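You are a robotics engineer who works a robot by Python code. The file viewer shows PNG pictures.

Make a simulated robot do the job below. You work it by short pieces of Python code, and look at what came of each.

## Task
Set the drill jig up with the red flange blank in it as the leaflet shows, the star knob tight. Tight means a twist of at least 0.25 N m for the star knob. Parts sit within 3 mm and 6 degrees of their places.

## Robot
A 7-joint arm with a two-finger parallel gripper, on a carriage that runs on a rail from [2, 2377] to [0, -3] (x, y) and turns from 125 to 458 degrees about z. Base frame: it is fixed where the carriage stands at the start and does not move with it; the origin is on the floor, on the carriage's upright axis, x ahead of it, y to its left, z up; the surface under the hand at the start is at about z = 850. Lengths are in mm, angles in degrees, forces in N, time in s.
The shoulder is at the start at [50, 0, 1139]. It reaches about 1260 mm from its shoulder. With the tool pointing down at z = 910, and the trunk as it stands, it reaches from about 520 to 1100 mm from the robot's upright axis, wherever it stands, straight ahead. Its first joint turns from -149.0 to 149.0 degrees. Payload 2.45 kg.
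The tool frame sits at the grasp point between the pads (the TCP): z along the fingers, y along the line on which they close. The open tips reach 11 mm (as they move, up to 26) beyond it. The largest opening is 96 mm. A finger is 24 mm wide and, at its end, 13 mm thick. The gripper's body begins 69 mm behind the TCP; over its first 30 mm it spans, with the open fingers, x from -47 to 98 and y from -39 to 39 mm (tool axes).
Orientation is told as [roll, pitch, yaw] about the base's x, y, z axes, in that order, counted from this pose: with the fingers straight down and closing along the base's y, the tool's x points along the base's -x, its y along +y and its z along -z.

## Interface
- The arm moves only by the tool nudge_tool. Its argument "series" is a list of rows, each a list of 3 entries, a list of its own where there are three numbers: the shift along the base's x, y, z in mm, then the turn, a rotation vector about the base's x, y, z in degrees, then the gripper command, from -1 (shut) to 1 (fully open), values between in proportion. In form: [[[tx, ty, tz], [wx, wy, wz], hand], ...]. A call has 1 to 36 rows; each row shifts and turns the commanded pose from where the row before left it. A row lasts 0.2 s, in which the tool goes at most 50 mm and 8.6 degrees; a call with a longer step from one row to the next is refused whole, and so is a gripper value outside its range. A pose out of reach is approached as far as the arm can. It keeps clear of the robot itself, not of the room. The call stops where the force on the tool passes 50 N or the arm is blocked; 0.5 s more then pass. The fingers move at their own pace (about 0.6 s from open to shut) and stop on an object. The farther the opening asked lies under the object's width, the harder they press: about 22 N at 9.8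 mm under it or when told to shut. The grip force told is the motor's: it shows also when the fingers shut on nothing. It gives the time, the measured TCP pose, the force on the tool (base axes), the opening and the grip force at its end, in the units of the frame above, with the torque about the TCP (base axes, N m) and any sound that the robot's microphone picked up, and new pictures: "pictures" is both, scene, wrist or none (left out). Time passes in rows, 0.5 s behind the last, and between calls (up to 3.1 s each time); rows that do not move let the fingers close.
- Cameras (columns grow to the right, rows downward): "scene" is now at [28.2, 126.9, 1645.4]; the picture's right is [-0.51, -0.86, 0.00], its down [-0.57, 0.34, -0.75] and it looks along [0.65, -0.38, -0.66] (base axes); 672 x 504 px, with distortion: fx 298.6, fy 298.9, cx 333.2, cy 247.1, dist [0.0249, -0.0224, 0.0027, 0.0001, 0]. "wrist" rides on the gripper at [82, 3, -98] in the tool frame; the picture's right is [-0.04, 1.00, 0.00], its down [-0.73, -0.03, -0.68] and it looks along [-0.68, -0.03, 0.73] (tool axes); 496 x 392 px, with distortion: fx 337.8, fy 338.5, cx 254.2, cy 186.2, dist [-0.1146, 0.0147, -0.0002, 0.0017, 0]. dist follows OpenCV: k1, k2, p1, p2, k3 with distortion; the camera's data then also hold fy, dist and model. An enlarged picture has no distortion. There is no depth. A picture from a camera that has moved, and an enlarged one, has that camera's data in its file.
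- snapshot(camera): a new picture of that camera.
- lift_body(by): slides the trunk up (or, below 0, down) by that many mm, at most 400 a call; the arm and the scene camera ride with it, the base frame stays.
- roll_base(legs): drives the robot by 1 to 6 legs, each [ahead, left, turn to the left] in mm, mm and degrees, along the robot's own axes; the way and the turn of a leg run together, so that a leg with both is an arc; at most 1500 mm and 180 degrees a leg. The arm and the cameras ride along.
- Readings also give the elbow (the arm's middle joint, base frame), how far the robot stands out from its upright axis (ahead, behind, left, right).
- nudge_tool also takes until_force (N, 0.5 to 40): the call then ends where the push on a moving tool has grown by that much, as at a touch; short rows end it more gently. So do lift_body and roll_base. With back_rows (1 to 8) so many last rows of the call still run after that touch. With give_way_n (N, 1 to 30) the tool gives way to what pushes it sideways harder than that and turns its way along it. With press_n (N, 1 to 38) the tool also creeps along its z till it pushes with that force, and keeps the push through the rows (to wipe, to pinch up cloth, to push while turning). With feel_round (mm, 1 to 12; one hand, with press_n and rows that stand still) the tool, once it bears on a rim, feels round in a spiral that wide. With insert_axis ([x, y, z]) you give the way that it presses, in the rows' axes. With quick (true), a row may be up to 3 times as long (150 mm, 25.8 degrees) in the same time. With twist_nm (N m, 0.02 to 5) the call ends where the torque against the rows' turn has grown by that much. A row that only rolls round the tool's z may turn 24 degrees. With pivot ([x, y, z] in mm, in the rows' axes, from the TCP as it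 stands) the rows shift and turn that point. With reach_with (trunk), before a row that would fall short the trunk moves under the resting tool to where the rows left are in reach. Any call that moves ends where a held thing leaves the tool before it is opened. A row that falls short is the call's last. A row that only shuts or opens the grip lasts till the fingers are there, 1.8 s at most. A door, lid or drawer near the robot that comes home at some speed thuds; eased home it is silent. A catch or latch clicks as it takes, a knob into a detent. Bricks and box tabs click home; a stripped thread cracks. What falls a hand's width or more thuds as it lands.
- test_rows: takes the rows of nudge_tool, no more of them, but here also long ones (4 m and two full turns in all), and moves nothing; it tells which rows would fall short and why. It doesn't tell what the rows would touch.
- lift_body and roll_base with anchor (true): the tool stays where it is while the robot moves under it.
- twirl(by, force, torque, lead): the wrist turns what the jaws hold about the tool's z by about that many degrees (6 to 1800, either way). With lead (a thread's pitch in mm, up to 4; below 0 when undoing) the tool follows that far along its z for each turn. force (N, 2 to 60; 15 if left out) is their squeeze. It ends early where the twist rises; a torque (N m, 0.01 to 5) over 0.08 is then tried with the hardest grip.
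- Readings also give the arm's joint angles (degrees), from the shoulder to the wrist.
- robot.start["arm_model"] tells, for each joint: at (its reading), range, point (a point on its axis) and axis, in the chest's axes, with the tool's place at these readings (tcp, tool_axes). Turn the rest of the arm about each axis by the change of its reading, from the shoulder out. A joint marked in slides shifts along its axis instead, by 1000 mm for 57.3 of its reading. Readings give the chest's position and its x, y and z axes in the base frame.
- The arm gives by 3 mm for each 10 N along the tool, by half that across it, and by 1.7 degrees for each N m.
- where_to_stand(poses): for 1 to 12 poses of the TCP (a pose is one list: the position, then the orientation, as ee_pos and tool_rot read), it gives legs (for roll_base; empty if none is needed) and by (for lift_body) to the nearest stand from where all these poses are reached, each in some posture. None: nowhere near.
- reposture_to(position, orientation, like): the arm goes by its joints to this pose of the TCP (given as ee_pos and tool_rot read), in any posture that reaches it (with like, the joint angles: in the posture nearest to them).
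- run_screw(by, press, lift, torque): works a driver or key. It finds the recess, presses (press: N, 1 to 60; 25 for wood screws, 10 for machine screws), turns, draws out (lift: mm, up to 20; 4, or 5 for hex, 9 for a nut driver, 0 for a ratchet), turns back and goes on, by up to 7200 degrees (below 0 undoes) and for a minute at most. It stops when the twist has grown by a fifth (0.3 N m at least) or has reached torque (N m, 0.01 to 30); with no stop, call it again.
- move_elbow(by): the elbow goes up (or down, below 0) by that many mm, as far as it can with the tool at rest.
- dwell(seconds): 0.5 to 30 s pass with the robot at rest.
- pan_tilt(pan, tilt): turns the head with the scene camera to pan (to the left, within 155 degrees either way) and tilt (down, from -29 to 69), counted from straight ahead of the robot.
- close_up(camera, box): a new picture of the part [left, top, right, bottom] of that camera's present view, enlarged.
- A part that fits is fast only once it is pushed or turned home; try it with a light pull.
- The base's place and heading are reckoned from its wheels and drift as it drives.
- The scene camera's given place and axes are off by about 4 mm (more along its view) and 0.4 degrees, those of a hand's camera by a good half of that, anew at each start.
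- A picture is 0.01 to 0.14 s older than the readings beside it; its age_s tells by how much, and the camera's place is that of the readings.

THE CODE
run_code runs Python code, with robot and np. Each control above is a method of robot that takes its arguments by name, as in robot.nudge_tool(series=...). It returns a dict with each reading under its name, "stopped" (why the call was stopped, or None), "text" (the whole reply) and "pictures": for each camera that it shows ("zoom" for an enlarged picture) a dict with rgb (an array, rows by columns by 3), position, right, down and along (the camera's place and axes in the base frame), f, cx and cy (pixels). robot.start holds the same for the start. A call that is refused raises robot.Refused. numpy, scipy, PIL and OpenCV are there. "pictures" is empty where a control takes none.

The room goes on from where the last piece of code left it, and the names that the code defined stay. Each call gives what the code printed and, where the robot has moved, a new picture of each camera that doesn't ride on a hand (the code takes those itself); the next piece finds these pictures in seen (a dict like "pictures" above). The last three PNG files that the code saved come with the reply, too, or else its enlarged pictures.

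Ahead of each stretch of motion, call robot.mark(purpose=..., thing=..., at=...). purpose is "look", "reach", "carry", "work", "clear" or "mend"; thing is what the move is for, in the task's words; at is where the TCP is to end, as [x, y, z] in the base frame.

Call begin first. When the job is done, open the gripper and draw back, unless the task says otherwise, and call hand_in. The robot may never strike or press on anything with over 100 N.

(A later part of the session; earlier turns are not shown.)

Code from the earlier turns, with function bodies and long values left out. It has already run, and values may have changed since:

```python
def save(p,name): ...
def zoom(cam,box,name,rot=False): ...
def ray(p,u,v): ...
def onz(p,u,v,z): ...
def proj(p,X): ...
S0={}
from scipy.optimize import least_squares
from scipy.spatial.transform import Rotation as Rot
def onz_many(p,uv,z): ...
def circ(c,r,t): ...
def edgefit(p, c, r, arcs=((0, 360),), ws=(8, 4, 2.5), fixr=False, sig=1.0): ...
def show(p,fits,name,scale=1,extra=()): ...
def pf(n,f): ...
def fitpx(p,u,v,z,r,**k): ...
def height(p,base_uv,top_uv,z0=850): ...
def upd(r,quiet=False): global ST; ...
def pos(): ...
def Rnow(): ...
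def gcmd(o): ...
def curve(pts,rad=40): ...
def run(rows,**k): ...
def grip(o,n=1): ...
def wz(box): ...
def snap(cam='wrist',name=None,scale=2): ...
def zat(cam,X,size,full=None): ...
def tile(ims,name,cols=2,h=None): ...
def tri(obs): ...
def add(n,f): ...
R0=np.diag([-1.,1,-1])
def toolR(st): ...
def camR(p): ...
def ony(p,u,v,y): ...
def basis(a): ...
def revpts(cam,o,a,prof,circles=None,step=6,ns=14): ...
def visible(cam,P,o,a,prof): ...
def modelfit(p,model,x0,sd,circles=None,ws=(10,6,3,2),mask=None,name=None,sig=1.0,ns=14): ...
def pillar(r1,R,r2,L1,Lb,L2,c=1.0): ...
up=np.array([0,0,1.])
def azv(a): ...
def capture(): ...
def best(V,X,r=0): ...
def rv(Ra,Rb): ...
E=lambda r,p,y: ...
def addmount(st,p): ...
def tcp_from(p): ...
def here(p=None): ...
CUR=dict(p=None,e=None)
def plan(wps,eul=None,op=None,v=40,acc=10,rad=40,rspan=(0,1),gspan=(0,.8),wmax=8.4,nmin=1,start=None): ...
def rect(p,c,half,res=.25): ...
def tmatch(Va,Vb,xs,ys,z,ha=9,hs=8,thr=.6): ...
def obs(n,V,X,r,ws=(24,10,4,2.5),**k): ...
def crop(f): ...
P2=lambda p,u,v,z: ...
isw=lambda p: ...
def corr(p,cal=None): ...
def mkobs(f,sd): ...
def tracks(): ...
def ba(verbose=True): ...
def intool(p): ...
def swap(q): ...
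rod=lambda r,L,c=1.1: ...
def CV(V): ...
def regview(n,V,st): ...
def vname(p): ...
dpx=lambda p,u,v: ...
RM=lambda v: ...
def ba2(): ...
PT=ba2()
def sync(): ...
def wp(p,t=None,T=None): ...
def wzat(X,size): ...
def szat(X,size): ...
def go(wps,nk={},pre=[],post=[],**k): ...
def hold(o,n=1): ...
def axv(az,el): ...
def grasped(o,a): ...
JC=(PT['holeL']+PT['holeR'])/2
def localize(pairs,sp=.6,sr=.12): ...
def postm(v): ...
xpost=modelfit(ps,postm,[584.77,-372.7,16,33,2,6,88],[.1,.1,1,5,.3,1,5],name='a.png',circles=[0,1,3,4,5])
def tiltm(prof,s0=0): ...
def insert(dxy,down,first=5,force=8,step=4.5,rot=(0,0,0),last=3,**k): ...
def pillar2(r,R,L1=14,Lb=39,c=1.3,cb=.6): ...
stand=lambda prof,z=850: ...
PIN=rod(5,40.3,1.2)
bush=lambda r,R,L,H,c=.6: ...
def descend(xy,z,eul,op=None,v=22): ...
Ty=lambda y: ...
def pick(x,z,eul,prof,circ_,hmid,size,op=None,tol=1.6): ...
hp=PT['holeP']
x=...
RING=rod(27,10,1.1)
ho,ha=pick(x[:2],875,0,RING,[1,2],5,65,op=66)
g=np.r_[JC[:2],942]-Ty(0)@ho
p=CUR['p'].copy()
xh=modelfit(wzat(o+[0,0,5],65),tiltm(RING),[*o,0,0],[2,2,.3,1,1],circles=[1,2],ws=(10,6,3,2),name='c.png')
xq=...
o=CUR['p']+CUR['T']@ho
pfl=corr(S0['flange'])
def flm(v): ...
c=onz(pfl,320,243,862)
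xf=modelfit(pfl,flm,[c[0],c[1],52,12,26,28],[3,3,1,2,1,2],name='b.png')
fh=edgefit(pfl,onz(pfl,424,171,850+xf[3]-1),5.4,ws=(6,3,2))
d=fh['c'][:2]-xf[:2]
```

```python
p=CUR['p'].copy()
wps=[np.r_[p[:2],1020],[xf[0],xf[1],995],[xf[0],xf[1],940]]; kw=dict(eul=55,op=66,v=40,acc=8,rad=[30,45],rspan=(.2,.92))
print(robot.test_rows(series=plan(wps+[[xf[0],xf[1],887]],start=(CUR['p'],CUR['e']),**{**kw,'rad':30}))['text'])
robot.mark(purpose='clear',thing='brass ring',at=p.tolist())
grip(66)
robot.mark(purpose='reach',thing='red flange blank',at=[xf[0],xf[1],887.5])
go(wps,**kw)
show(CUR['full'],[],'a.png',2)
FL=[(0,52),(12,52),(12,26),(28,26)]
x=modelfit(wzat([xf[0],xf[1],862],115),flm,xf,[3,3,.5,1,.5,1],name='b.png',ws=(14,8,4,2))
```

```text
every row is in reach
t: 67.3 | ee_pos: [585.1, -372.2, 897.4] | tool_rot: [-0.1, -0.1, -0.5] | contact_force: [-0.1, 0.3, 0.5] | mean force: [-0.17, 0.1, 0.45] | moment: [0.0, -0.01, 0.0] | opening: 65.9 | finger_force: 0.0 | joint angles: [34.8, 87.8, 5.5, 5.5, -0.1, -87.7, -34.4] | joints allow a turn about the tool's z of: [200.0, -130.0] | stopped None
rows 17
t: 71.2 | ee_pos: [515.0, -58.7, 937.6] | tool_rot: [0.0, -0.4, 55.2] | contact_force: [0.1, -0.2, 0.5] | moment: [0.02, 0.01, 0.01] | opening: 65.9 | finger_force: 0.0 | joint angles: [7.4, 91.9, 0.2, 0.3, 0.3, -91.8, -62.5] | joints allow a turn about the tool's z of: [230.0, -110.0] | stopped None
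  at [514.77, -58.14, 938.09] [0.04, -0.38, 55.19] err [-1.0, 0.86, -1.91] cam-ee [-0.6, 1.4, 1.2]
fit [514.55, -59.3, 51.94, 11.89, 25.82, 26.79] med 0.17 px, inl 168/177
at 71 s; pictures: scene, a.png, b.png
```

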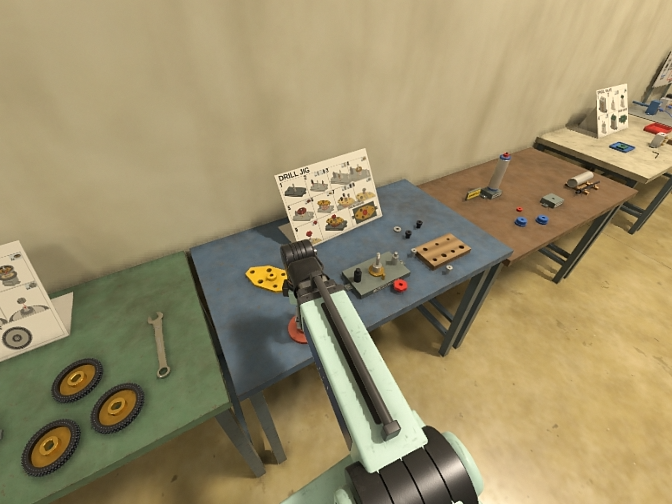

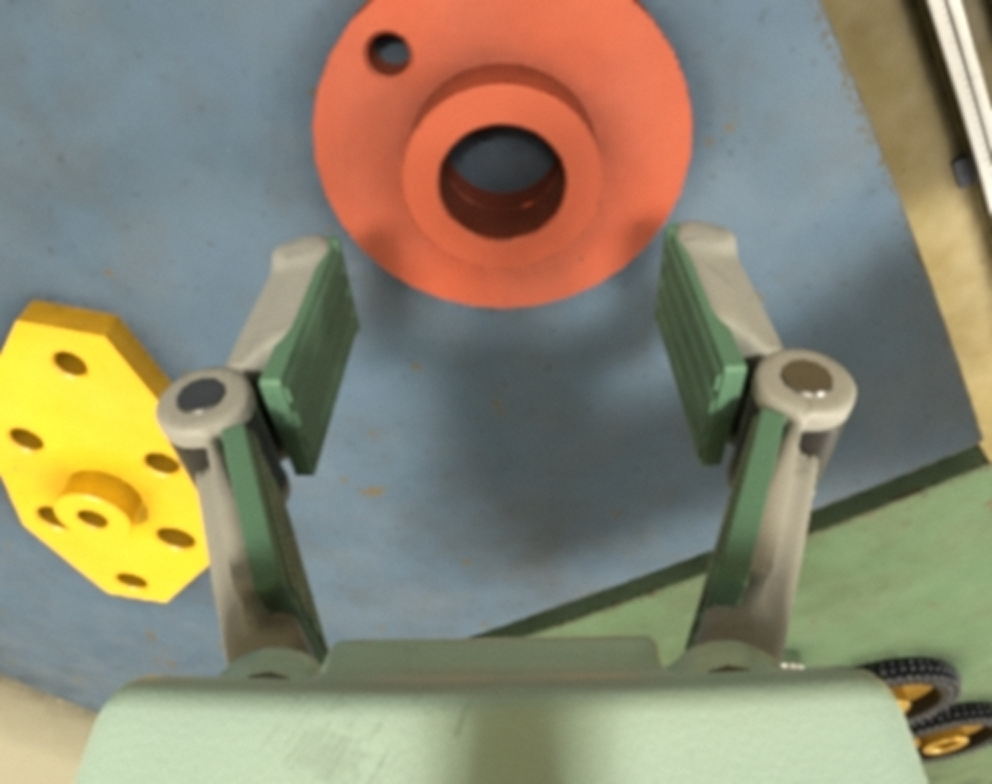

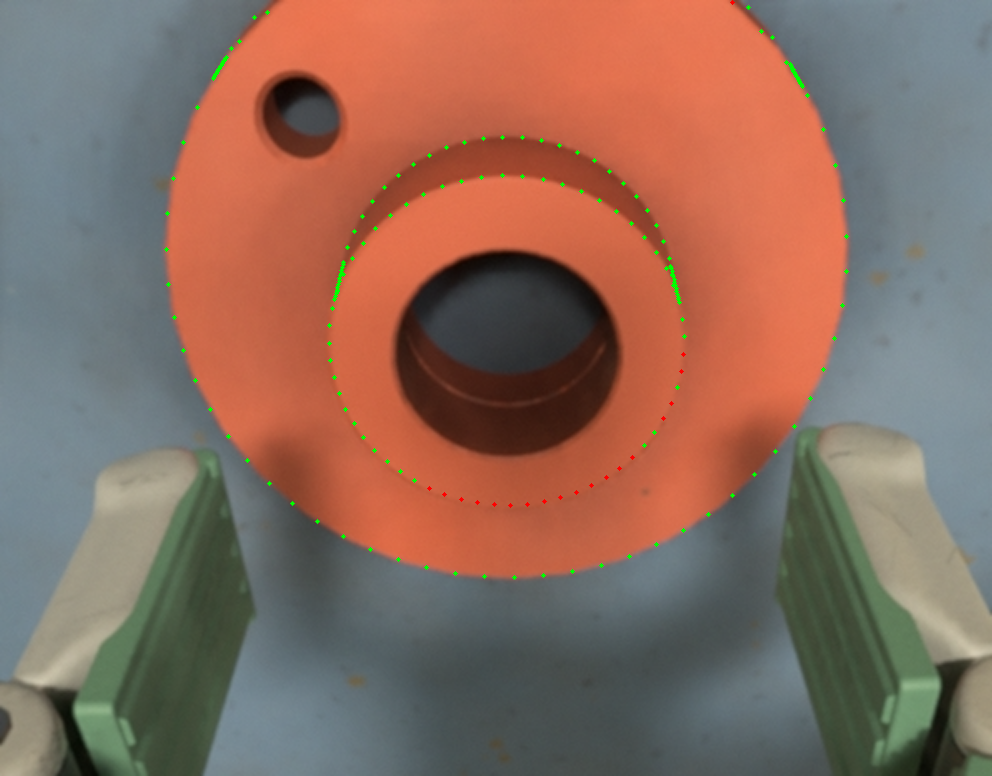

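```python
FL=[(0,51.9),(12,51.9),(12,25.9),(27,25.9)]
zj=szat(np.r_[JC[:2],900],110); save(zj,'c.png')
xpn=modelfit(szat(np.r_[hp[:2],885],40),lambda v:(np.array([v[0],v[1],v[2]-40.3]),up,PIN),[hp[0],hp[1],897],[.05,.05,3],circles=[2,3],ws=(6,3,2),mask=lambda P,q:P[:,2]>873)
robot.mark(purpose='reach',thing='red flange blank',at=[x[0],x[1],887.3])
ho,ha=pick(x[:2],887.3,55,FL,None,14,120,op=66)
if ho is not None:
    o=CUR['p']+CUR['T']@ho; X=o+40*azv(-81.5)+[0,0,11]
    fh=edgefit(wzat(X,20),X,5.4,ws=(20,8,3)); pf('ph',fh); hph=CUR['T'].T@(fh['c']-CUR['p']); d=fh['c']-o; print(np.hypot(*d[:2]),np.degrees(np.arctan2(d[1],d[0])),CUR['e']); show(fh['p'],[fh],'b.png')
```

```text
fit [544.67, -372.63, 895.83] med 0.69 px, inl 109/128
rows 6
t: 72.7 | ee_pos: [516.0, -60.2, 887.9] | tool_rot: [0.0, 0.2, 55.2] | contact_force: [-0.3, -0.2, -0.3] | moment: [-0.01, -0.01, 0.02] | opening: 65.9 | finger_force: 0.0 | joint angles: [7.4, 85.7, 0.3, 0.4, -0.1, -85.8, -62.5] | joints allow a turn about the tool's z of: [230.0, -110.0] | stopped None
  at [515.96, -60.48, 887.65] [-0.0, 0.21, 55.13] err [1.42, -1.18, 0.35] cam-ee [-0.1, -0.7, -0.6]
fit [515.81, -59.87] med 0.44 px, inl 176/208
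offset in tool [-0.414  0.47  -0.002]
t: 73.9 | ee_pos: [515.6, -59.9, 887.7] | tool_rot: [0.0, 0.1, 55.1] | contact_force: [-0.8, -0.4, -0.3] | mean force: [-0.26, 0.03, 0.12] | moment: [0.01, 0.06, 0.01] | opening: 50.3 | finger_force: 21.8 | joint angles: [7.3, 85.7, 0.3, 0.3, -0.1, -85.8, -62.5] | joints allow a turn about the tool's z of: [230.0, -110.0] | stopped None
fit [515.74, -60.03, 850.73, 0.04, -0.08] med 0.25 px, inl 204/213
(array([-0.32 , -0.053, 36.723]), array([ 0.004, -0.001, -1.   ]))
ph [521.58, -99.49, 861.73] r 5.45 rms 0.01 n 90/90
39.8904626145474 -81.5822765878995 [ 0.01   0.158 55.057]
at 74 s; pictures: scene, c.png, a.png, b.png
```

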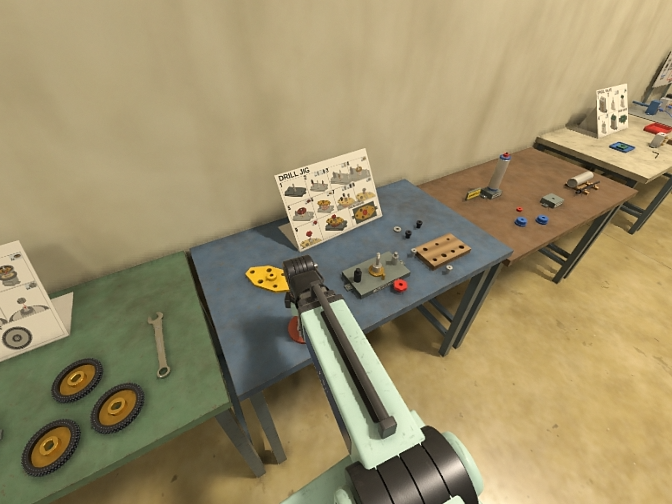

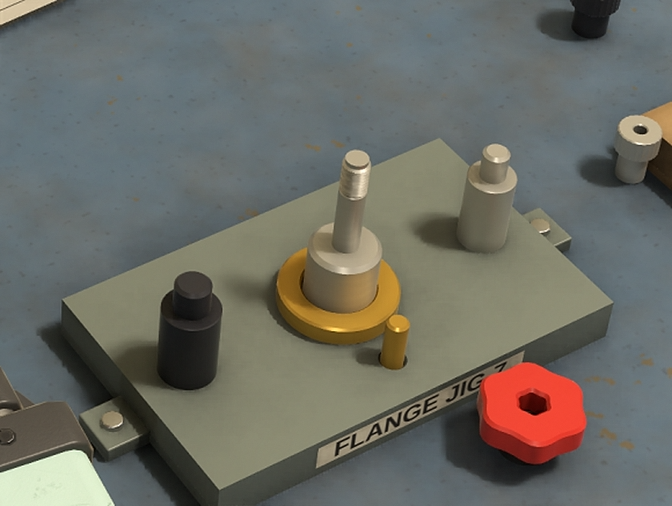

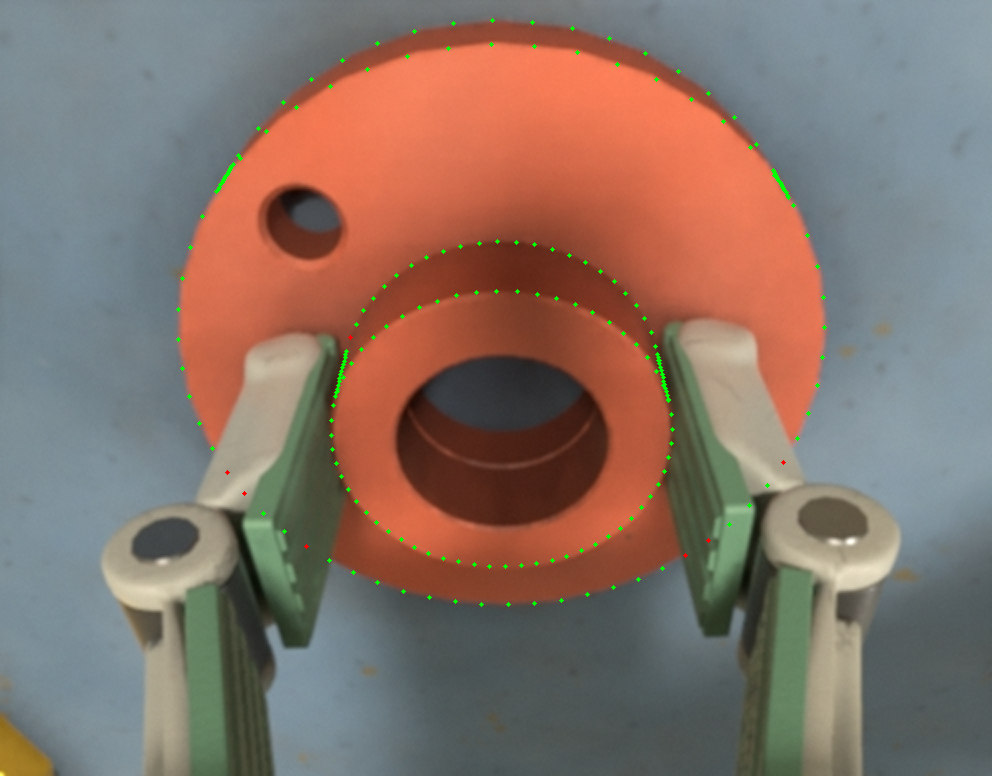

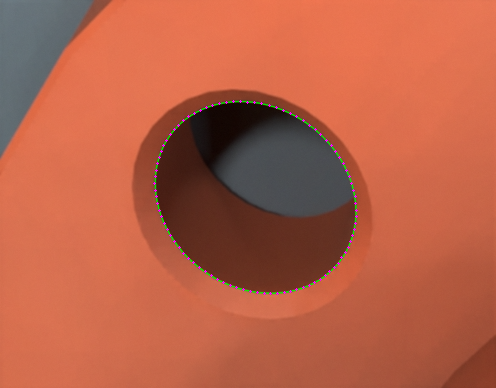

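```python
yf=CUR['e'][2]-180.07-np.degrees(np.arctan2(d[1],d[0])); print(yf)
g=np.r_[JC[:2],973]-Ty(yf)@ho; p=CUR['p'].copy()
robot.mark(purpose='carry',thing='red flange blank',at=(g-[0,0,91]).tolist())
go([np.r_[p[:2],1005],np.r_[g[:2],1034],g],eul=yf,v=32,acc=5,rad=[80,30],rspan=(.08,.9))
show(CUR['full'],[],'a.png',2)
o=CUR['p']+CUR['T']@ho
xh=modelfit(wzat(o+[0,0,14],120),tiltm(FL),[*o,0,0],[2,2,1,1,1],ws=(10,6,3,2),name='c.png'); print(o)
```

```text
-43.43031918337424
rows 21
t: 78.5 | ee_pos: [584.1, -373.5, 1009.5] | tool_rot: [0.3, 0.2, -43.1] | contact_force: [-0.6, 0.2, -6.9] | moment: [0.01, -0.02, -0.02] | opening: 50.3 | finger_force: 21.6 | joint angles: [35.0, 97.7, 5.6, 5.7, 0.3, -97.8, 8.2] | joints allow a turn about the tool's z of: [160.0, -180.0] | stopped None
  at [584.31, -373.18, 1009.44] [0.27, 0.25, -43.12] err [-0.26, -0.71, -0.28] cam-ee [0.5, 0.8, -0.1]
fit [584.65, -373.22, 972.05, -0.12, -0.43] med 0.25 px, inl 185/194
[ 584.512 -373.198  972.717]
at 79 s; pictures: scene, a.png, c.png
```

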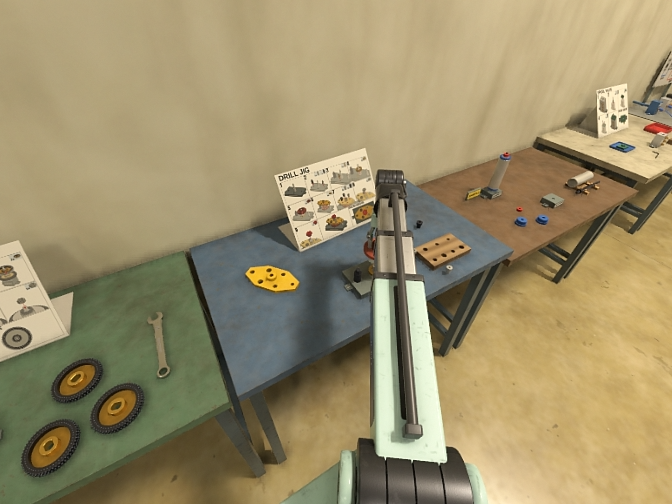

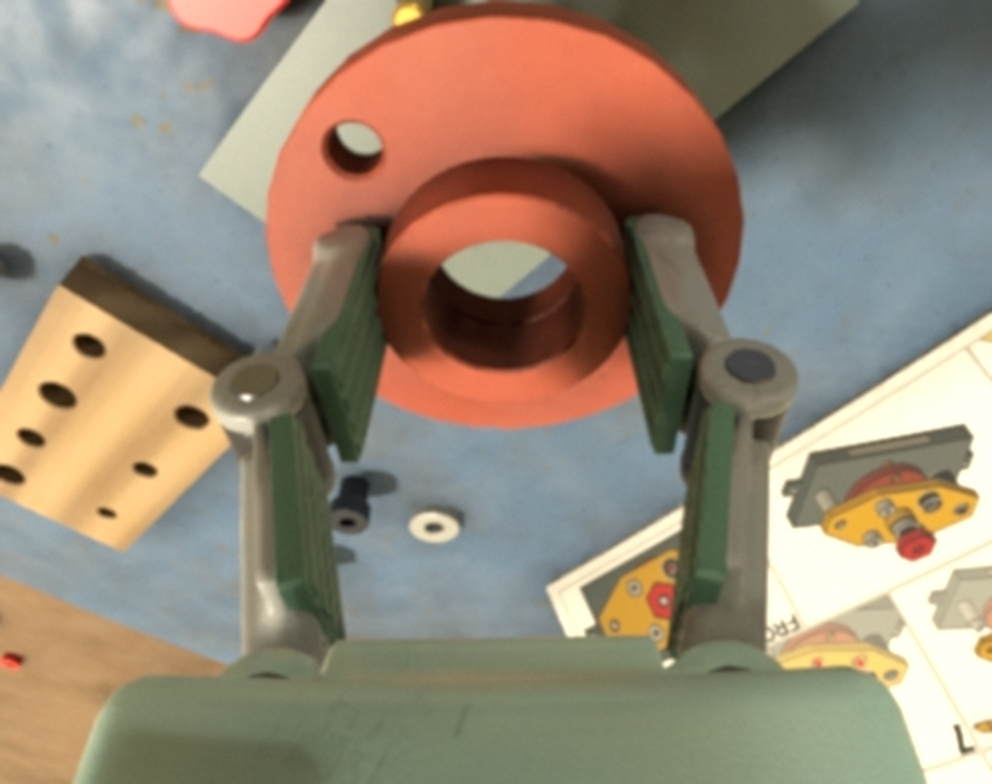

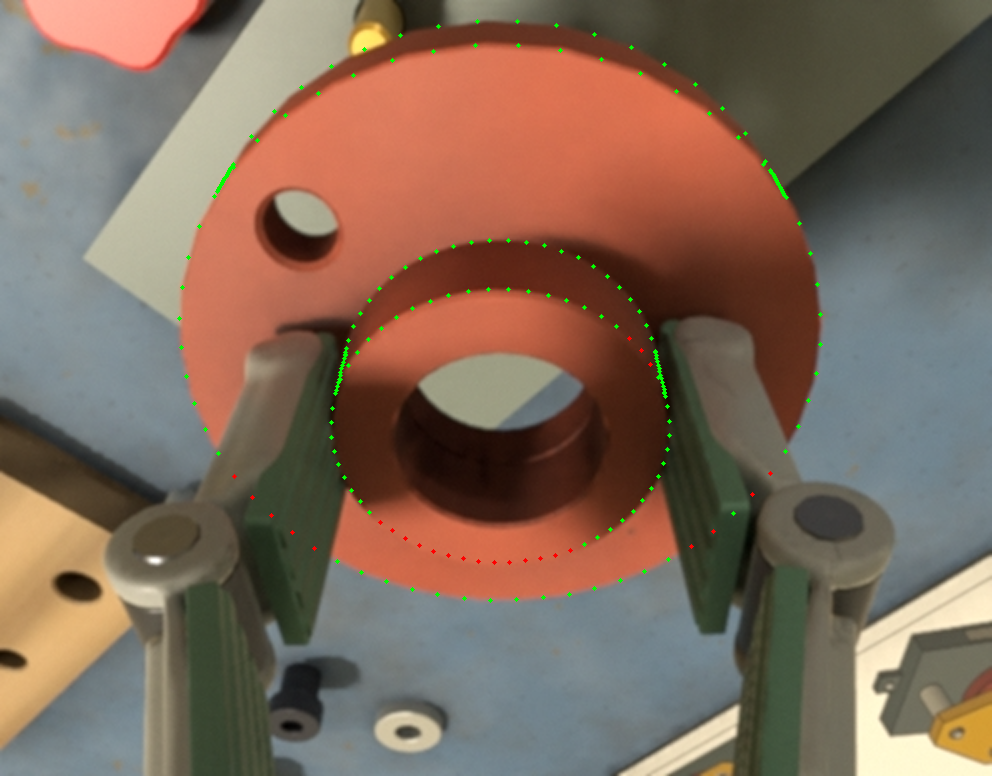

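```python
ho,ha=grasped(xh[:3],np.array([xh[3],xh[4],57.3])/57.3)
g=np.r_[JC[:2],916]-Ty(yf)@ho
go([g],eul=yf,v=18,acc=6)
show(CUR['full'],[],'a.png',2)
STUD=np.r_[JC[:2],958.9]
fs_=edgefit(wzat(STUD,20),STUD,4.9,ws=(24,10,4,2)); pf('stud',fs_); show(fs_['p'],[fs_],'b.png')
o=CUR['p']+CUR['T']@ho
xh=modelfit(wzat(o+[0,0,14],120),tiltm(FL),[*o,0,0],[2,2,1,1,1],ws=(6,3,2)); print(o)
X=o+40*azv(180)+[0,0,11]
fh=edgefit(wzat(X,20),X,5.4,ws=(20,8,3)); pf('ph',fh);d=fh['c']-xh[:3]; print(np.hypot(*d[:2]),np.degrees(np.arctan2(d[1],d[0])))
```

```text
rows 7
t: 80.2 | ee_pos: [584.4, -371.7, 953.6] | tool_rot: [-0.1, -0.2, -43.7] | contact_force: [0.6, 0.5, -8.0] | moment: [-0.03, 0.02, -0.02] | opening: 50.3 | finger_force: 21.9 | joint angles: [34.7, 92.8, 5.4, 5.5, -0.2, -92.5, 8.9] | joints allow a turn about the tool's z of: [160.0, -180.0] | stopped None
  at [584.57, -371.52, 953.79] [-0.12, -0.22, -43.64] err [0.13, 0.91, 0.39] cam-ee [0.4, 0.4, 0.5]
stud [583.92, -372.62, 958.9] r 4.99 rms 0.03 n 88/90
fit [584.96, -371.97, 916.41, -0.29, 0.08] med 0.26 px, inl 188/192
[ 584.955 -371.971  916.395]
ph [544.99, -372.67, 927.4] r 5.47 rms 0.02 n 89/90
39.98101926699218 -179.00813251512614
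at 80 s; pictures: scene, a.png, b.png
```

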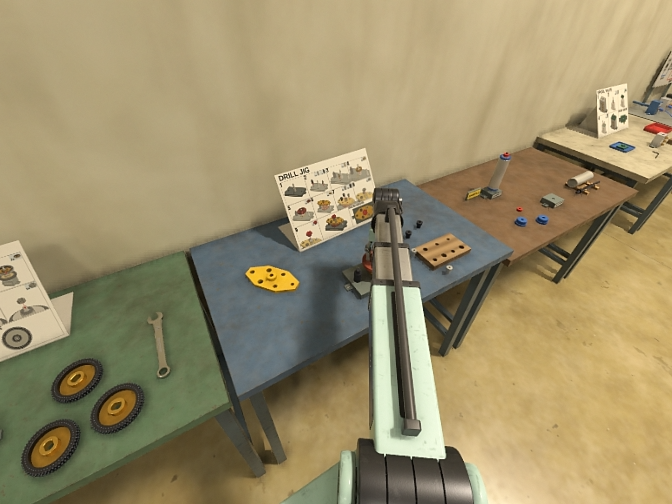

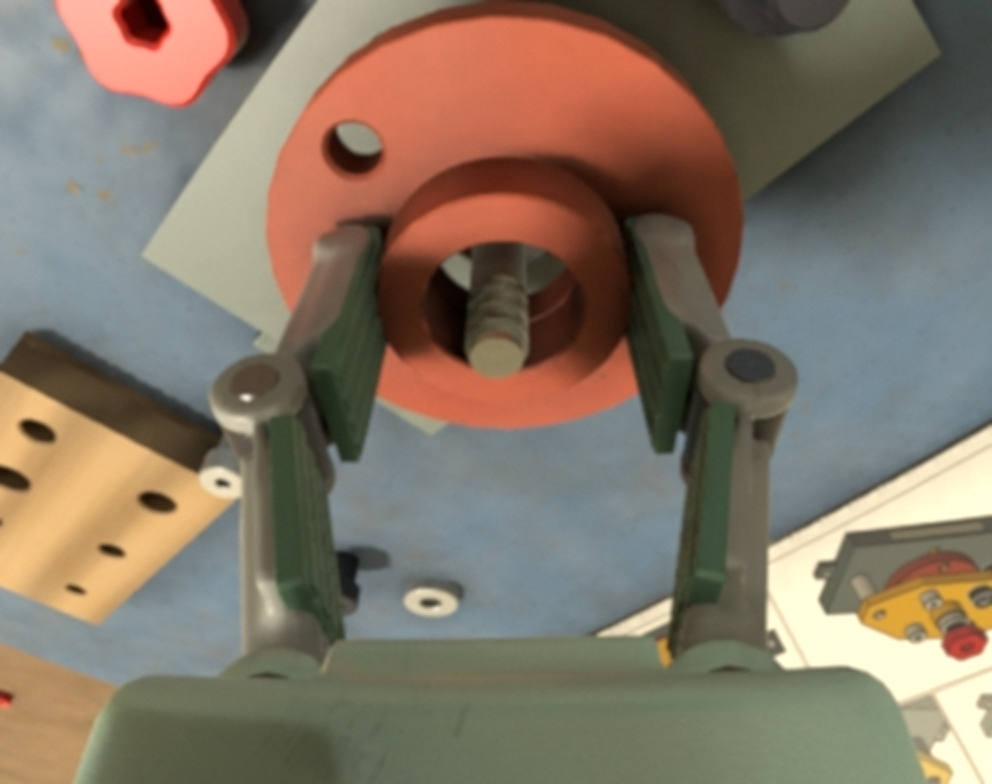

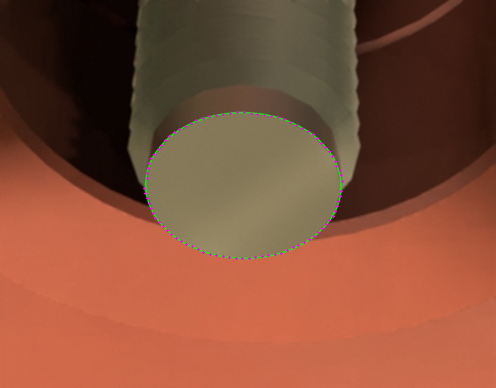

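```python
insert([-.8,-.9],xh[2]-882+2.5,first=6,step=4.5,force=12,rot=(0,.2,-1.05))
o=CUR['p']+CUR['T']@ho; print(o)
show(CUR['full'],[],'a.png',2);
```

```text
t: 82.7 | ee_pos: [584.6, -372.8, 920.1] | tool_rot: [-0.1, -0.3, -44.7] | contact_force: [0.7, 0.9, 1.1] | moment: [-0.07, 0.07, -0.02] | opening: 50.3 | finger_force: 21.5 | joint angles: [34.8, 89.7, 5.4, 5.5, -0.3, -89.5, 9.8] | joints allow a turn about the tool's z of: [160.0, -180.0] | stopped None
  at [584.65, -372.34, 919.68] [-0.13, -0.27, -44.69] moved [0.08, -0.82, -34.11]
[ 585.044 -372.818  882.286]
at 83 s; pictures: scene, a.png
```

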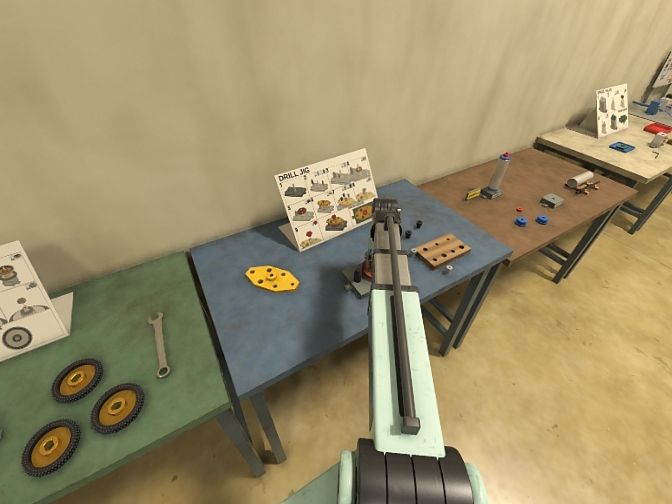

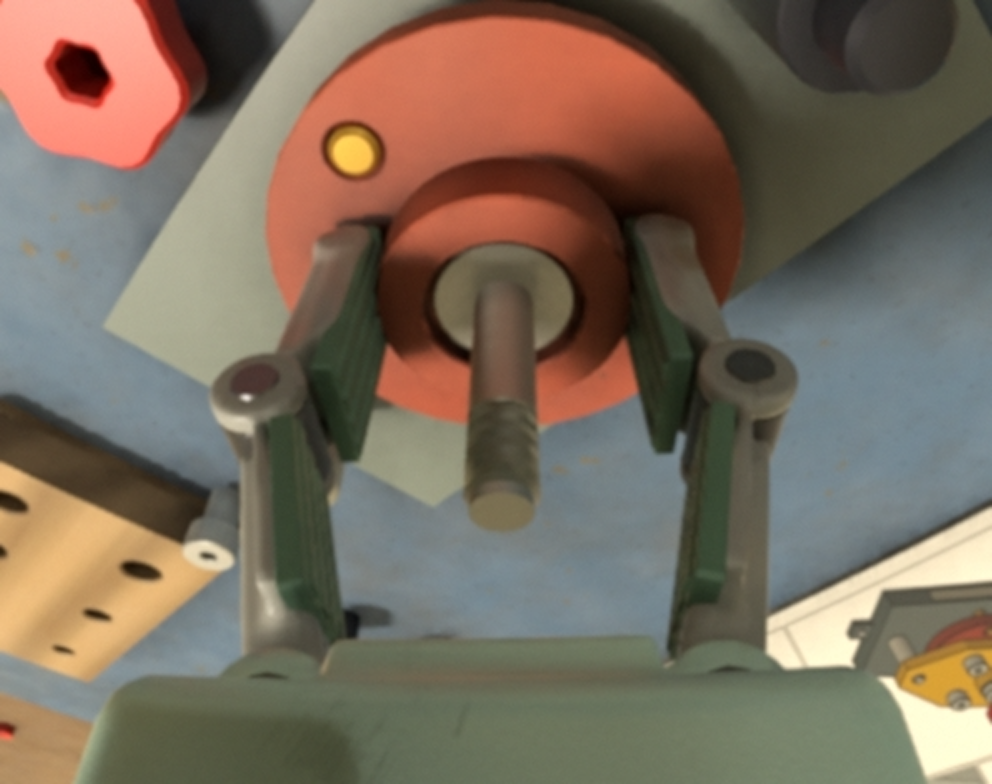

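```python
PH=dict(A=((0,80),8.25),E=((0,-80),6.25),B1=((29,29),9.25),B2=((-29,29),9.25),S1=((29,-29),7.25),S2=((-29,-29),7.25))
def platefit(getp,c,az,keys=PH,ws=(16,8,3)):
    # c: centre of the underside, az: azimuth of the big end hole
    R2=lambda a:np.array([[np.cos(a),-np.sin(a)],[np.sin(a),np.cos(a)]]); fs={}
    for n in keys:
        X=np.r_[np.array(c[:2])+R2(np.radians(az-90))@PH[n][0],c[2]+11]; fs[n]=edgefit(getp(X,30),X,PH[n][1],ws=ws); pf(n,fs[n])
    s=least_squares(lambda v:np.concatenate([v[:2]+R2(np.radians(v[2]-90))@PH[n][0]-fs[n]['c'][:2] for n in fs]),[c[0],c[1],az],loss='soft_l1',f_scale=.3)
    print('plate',s.x,'res',np.round(s.fun,2)); return s.x,fs
xpl,_=platefit(szat,[751.8,-44.5,850],38.8,ws=(6,3,2))
p=CUR['p'].copy()
robot.mark(purpose='clear',thing='red flange blank',at=p.tolist())
grip(64)
robot.mark(purpose='reach',thing='yellow drill plate',at=[xpl[0],xpl[1],889.5])
go([np.r_[p[:2],1020],[xpl[0],xpl[1],990],[xpl[0],xpl[1],938]],eul=xpl[2]-90,op=50,v=42,acc=8,rad=[30,40],gspan=(.3,.8),rspan=(.2,.9))
show(CUR['full'],[],'a.png',2)
x,fs=platefit(wzat,[xpl[0],xpl[1],850],xpl[2])
tile([crop(f) for f in fs.values()],'b.png',6)
```

```text
A [814.08, 5.56, 861.0] r 8.22 rms 0.08 n 90/90
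E [689.41, -94.55, 861.0] r 6.21 rms 0.06 n 90/90
B1 [792.63, -48.85, 861.0] r 9.20 rms 0.08 n 90/90
B2 [756.29, -3.74, 861.0] r 9.21 rms 0.08 n 90/90
S1 [747.45, -85.39, 861.0] r 7.21 rms 0.08 n 90/90
S2 [710.98, -39.97, 861.0] r 7.22 rms 0.06 n 90/90
plate [751.805 -44.488  38.776] res [ 0.1   0.05  0.03 -0.04 -0.05 -0.08 -0.04  0.03 -0.09  0.13  0.06 -0.08]
t: 84.3 | ee_pos: [584.6, -372.9, 920.1] | tool_rot: [-0.2, -0.4, -44.8] | contact_force: [-0.1, 0.4, -0.2] | mean force: [0.31, -0.04, -1.96] | moment: [0.03, 0.04, -0.01] | opening: 64.2 | finger_force: 0.2 | joint angles: [34.8, 89.8, 5.4, 5.5, -0.2, -89.4, 9.8] | joints allow a turn about the tool's z of: [160.0, -180.0] | stopped None
rows 17
t: 88.2 | ee_pos: [751.0, -43.2, 934.1] | tool_rot: [-0.3, 0.0, -51.4] | contact_force: [0.2, 0.3, -0.5] | moment: [0.02, 0.02, -0.02] | opening: 49.3 | finger_force: 0.0 | joint angles: [3.6, 91.0, 7.0, 7.0, -0.2, -91.2, 47.9] | joints allow a turn about the tool's z of: [120.0, -220.0] | stopped None
  at [751.52, -43.44, 933.79] [-0.36, 0.04, -51.47] err [-0.28, 1.05, -4.21] cam-ee [1.3, -0.6, -0.8]
A [813.63, 6.3, 861.0] r 8.21 rms 0.01 n 90/90
E [689.06, -93.91, 861.0] r 6.19 rms 0.01 n 90/90
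B1 [792.12, -48.23, 861.0] r 9.22 rms 0.02 n 58/90
B2 [755.75, -3.08, 861.0] r 9.21 rms 0.02 n 90/90
S1 [746.93, -84.55, 861.0] r 7.20 rms 0.01 n 90/90
S2 [710.6, -39.42, 861.0] r 7.21 rms 0.01 n 90/90
plate [751.347 -43.813  38.819] res [ 0.05  0.03 -0.05 -0.05  0.01 -0.    0.01  0.04  0.01 -0.03 -0.03  0.02]
at 88 s; pictures: scene, a.png, b.png
```

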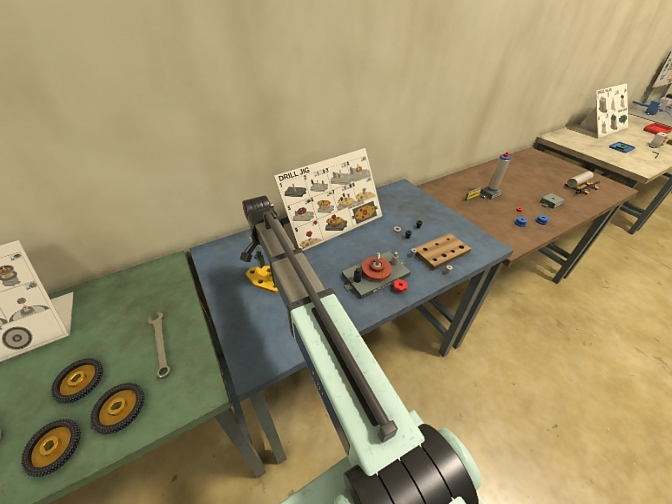

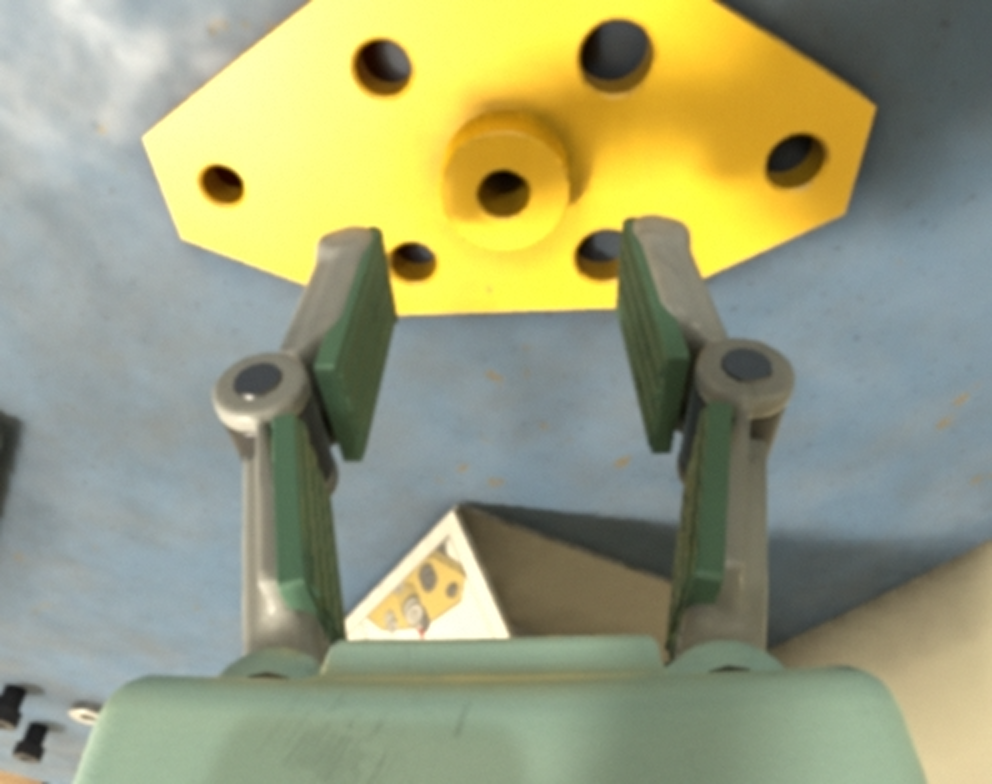

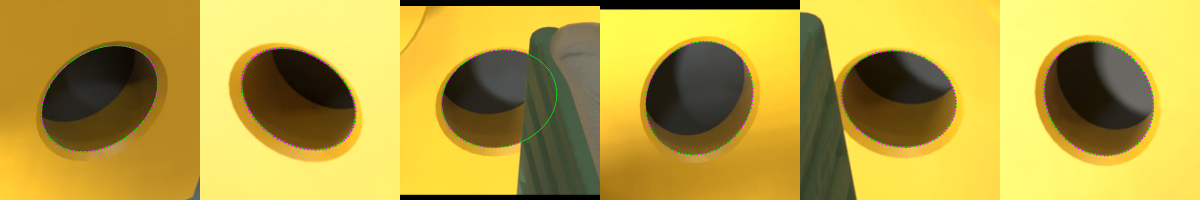

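```python
xchk=modelfit(szat(np.r_[JC[:2],900],110),lambda v:(np.array([JC[0],JC[1],v[0]]),up,FL),[882],[3],ws=(6,3,2),name='c.png')
def plate6(c,az,keys=('A','E','B2','S2')):
    x,fs=platefit(wzat,c,az,keys)
    def res(v):
        Rm=E(v[3],v[4],v[5]-90).as_matrix(); r=[]
        for n,f in fs.items():
            X=v[:3]+Rm@np.r_[PH[n][0],11]; o=f['p']['position']; d=f['c']-o; d/=np.linalg.norm(d); w=X-o; r.append(w-d*(w@d))
        return np.concatenate(r)
    s=least_squares(res,[x[0],x[1],c[2],0,0,x[2]]); print('plate6',s.x,np.abs(s.fun).max()); return s.x
robot.mark(purpose='reach',thing='yellow drill plate',at=[x[0],x[1],889.2])
descend(x[:2],889.2,x[2]-90)
x6=plate6([x[0],x[1],850],x[2]); d=CUR['T'].T@(x6[:3]-CUR['p']); print(d)
if np.abs(d[:2]).max()<1.3 and d[2]>38:
    grip(0); sync(); x6=plate6(x6[:3],x6[5]); print(CUR['T'].T@(x6[:3]-CUR['p']))
show(CUR['full'],[],'a.png',2);
```

```text
fit [882.58] med 0.26 px, inl 200/211
rows 5
t: 89.5 | ee_pos: [751.3, -45.1, 890.5] | tool_rot: [0.1, 0.2, -50.9] | contact_force: [-0.1, -0.4, -0.3] | moment: [0.01, -0.02, 0.03] | opening: 49.3 | finger_force: 0.1 | joint angles: [3.7, 87.4, 6.9, 7.0, 0.2, -87.4, 47.2] | joints allow a turn about the tool's z of: [120.0, -220.0] | stopped None
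  at [751.25, -44.91, 890.13] [0.08, 0.22, -50.96] err [-0.1, -1.1, 0.93] cam-ee [-0.1, 0.5, -0.9]
A [815.32, 5.22, 861.0] r 8.25 rms 0.02 n 90/90
E [690.12, -95.6, 861.0] r 6.23 rms 0.02 n 90/90
B2 [757.43, -3.75, 861.0] r 9.75 rms 0.06 n 51/90
S2 [711.27, -40.79, 861.0] r 7.64 rms 0.07 n 54/90
plate [752.669 -45.051  38.825] res [-0.33 -0.12  0.22  0.39 -0.35 -0.53  0.62  0.15]
plate6 [752.226 -44.475 850.876  -0.066   0.7    38.79 ] 0.36412865373441505
[-0.423  0.978 39.25 ]
t: 90.4 | ee_pos: [751.4, -44.9, 890.5] | tool_rot: [0.2, 0.2, -51.0] | contact_force: [0.7, 0.4, 0.0] | mean force: [0.22, 0.21, 0.19] | moment: [-0.1, 0.1, -0.01] | opening: 34.0 | finger_force: 21.9 | joint angles: [3.7, 87.4, 6.9, 7.0, 0.3, -87.4, 47.2] | joints allow a turn about the tool's z of: [120.0, -220.0] | stopped None
A [814.25, 4.83, 861.88] r 8.21 rms 0.02 n 90/90
E [689.7, -95.2, 861.88] r 6.19 rms 0.02 n 90/90
B2 [756.37, -4.5, 861.88] r 9.20 rms 0.02 n 90/90
S2 [711.24, -40.76, 861.88] r 7.20 rms 0.01 n 90/90
plate [751.97  -45.214  38.773] res [ 0.09  0.06 -0.1  -0.11  0.05  0.05 -0.04 -0.  ]
plate6 [752.038 -45.315 850.677   0.037  -0.049  38.792] 0.0021249514951371395
[-1.053  0.024 39.456]
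at 90 s; pictures: scene, c.png, a.png
```

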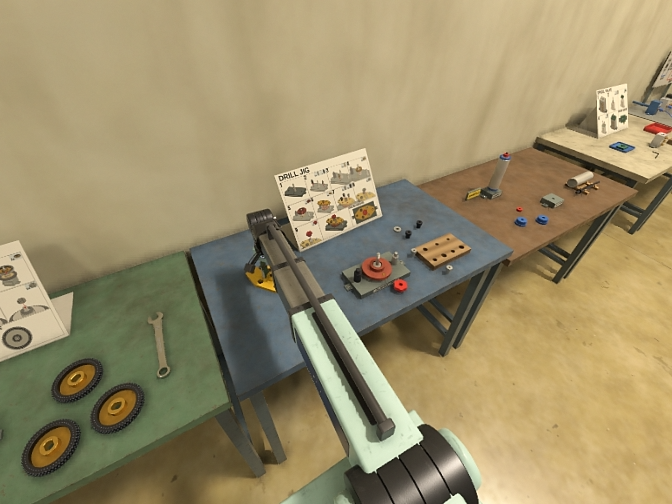

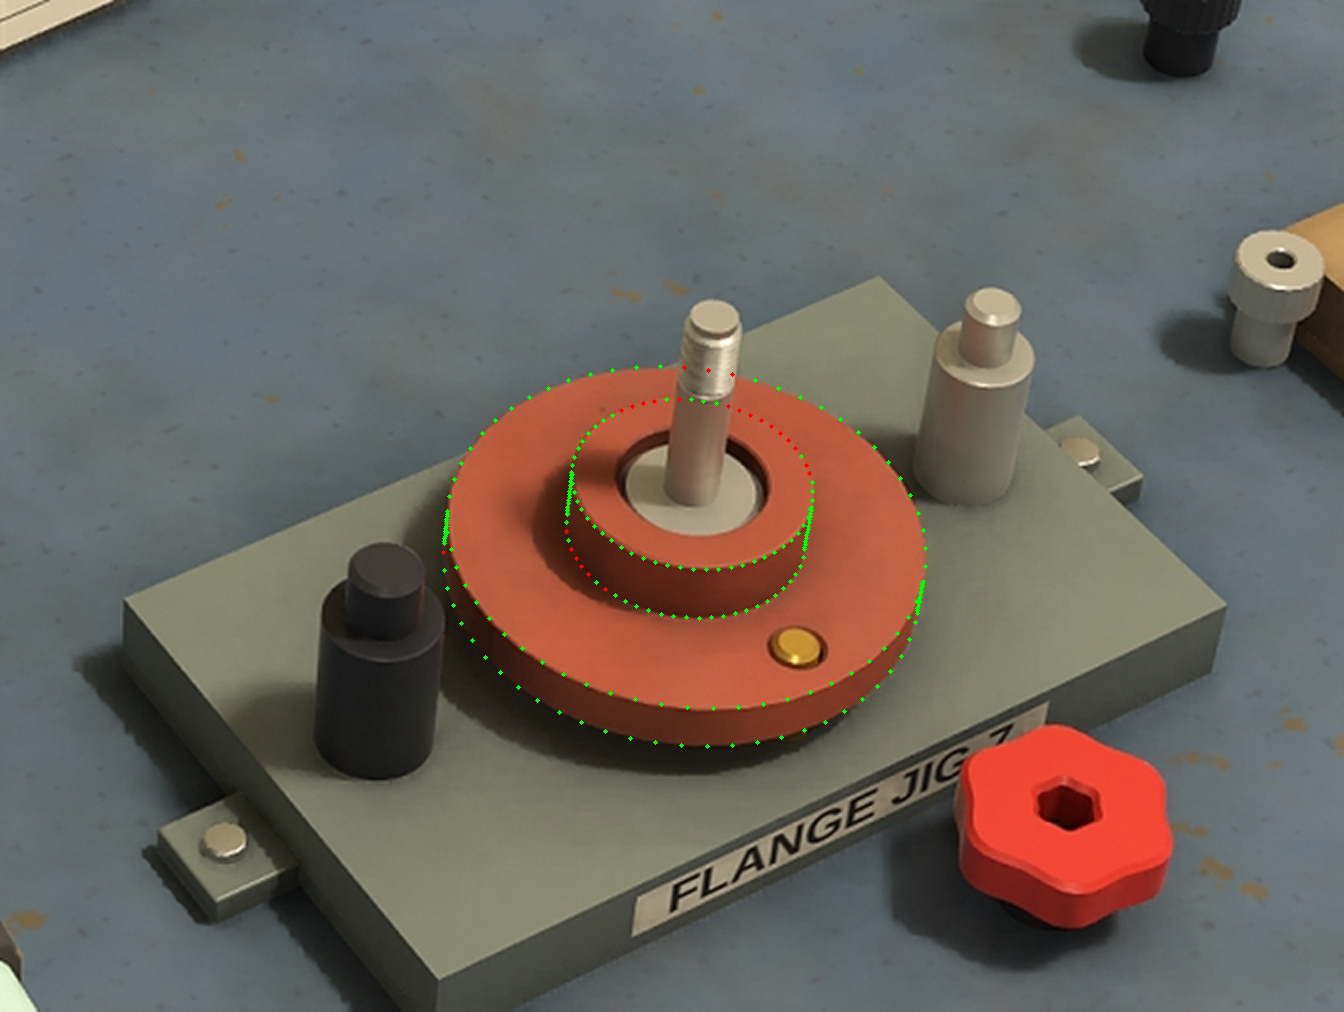

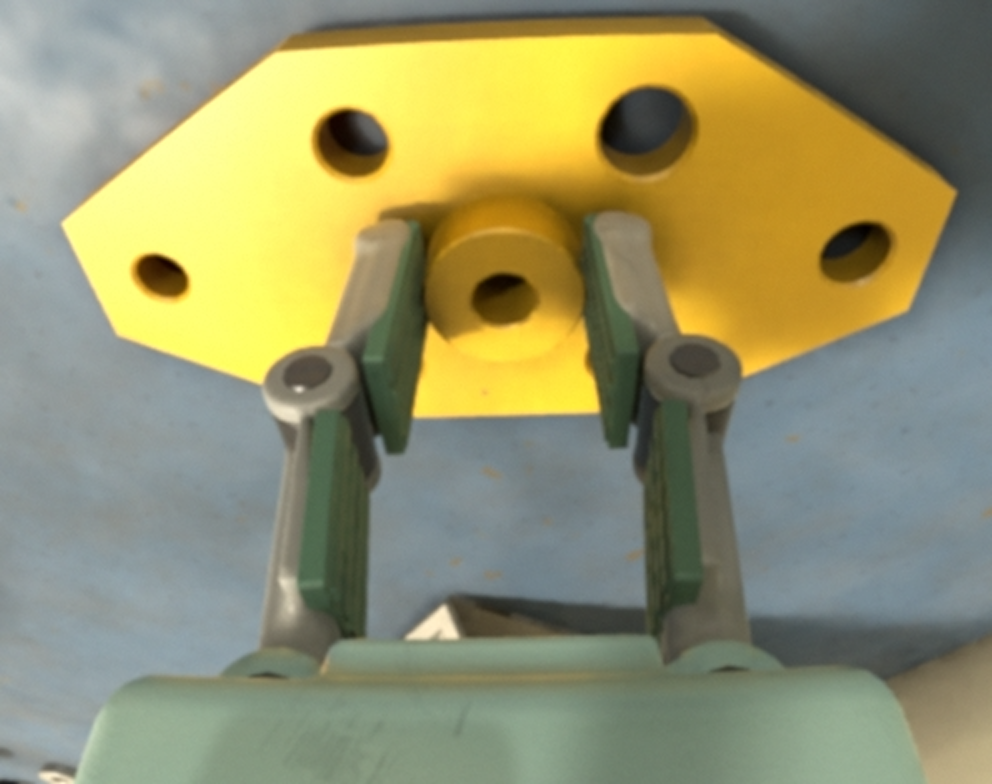

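```python
zj=szat(np.r_[JC[:2],900],110)
for n,(u,v) in dict(cFL=(440,977),cFR=(1226,603),cBL=(124,599),cBR=(880,276)).items(): PT[n]=P2(zj,u,v,872); print(n,PT[n])
f=edgefit(szat([754,-606,857],40),onz(S0['washer2'],349,255,857.1),6.4,ws=(6,3,2)); pf('washer',f); PT['washerh']=f['c']
ho=CUR['T'].T@(x6[:3]-CUR['p']); hR=CUR['T'].T@E(x6[3],x6[4],x6[5]-90).as_matrix()
d=PT['holeL']-PT['holeR']; JAZ=np.degrees(np.arctan2(d[1],d[0])); print(JAZ)
def plate_target(z):
    T=E(0,0,JAZ-90).as_matrix()@hR.T; return np.r_[JC[:2],z]-T@ho,Rot.from_matrix(T@R0).as_euler('xyz',degrees=True)
g,e=plate_target(973); print(g,e); p=CUR['p'].copy()
robot.mark(purpose='carry',thing='yellow drill plate',at=(g-[0,0,62.5]).tolist())
go([np.r_[p[:2],1005],np.r_[g[:2],1036],g],eul=e,v=32,acc=5,rad=[80,30],rspan=(.08,.9))
show(CUR['full'],[],'a.png',2)
x6=plate6(CUR['p']+CUR['T']@ho,JAZ); print(CUR['T'].T@(x6[:3]-CUR['p']))
```

```text
cFL [ 523.392 -268.303  872.   ]
cFR [ 523.096 -478.059  872.   ]
cBL [ 646.852 -267.711  872.   ]
cBR [ 646.477 -478.287  872.   ]
washer [751.0, -607.32, 857.1] r 6.36 rms 0.14 n 90/90
89.88996624778065
[ 583.896 -372.834 1012.46 ] [0.127 0.255 0.099]
rows 21
t: 95.0 | ee_pos: [583.2, -372.9, 1011.4] | tool_rot: [0.3, 0.1, -0.1] | contact_force: [0.4, -0.4, -4.5] | moment: [0.04, 0.01, -0.05] | opening: 34.0 | finger_force: 22.0 | joint angles: [35.0, 97.8, 5.7, 5.7, 0.2, -98.1, -34.9] | joints allow a turn about the tool's z of: [200.0, -130.0] | stopped None
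  at [583.02, -373.13, 1011.29] [0.35, 0.18, -0.11] err [-0.87, -0.3, -1.17] cam-ee [-0.4, -0.6, -0.3]
A [584.58, -292.76, 982.83] r 8.25 rms 0.01 n 90/90
E [583.32, -452.7, 982.83] r 6.19 rms 0.02 n 90/90
B2 [555.15, -343.75, 982.83] r 9.22 rms 0.02 n 90/90
S2 [554.74, -401.72, 982.83] r 7.21 rms 0.02 n 89/90
plate [ 583.945 -372.837   89.576] res [-0.04 -0.08  0.04 -0.14  0.01  0.12 -0.01  0.1 ]
plate6 [ 583.975 -372.875  971.795    0.215   -0.043   89.687] 0.0027215318514208775
[-1.073  0.015 39.489]
at 95 s; pictures: scene, a.png
```

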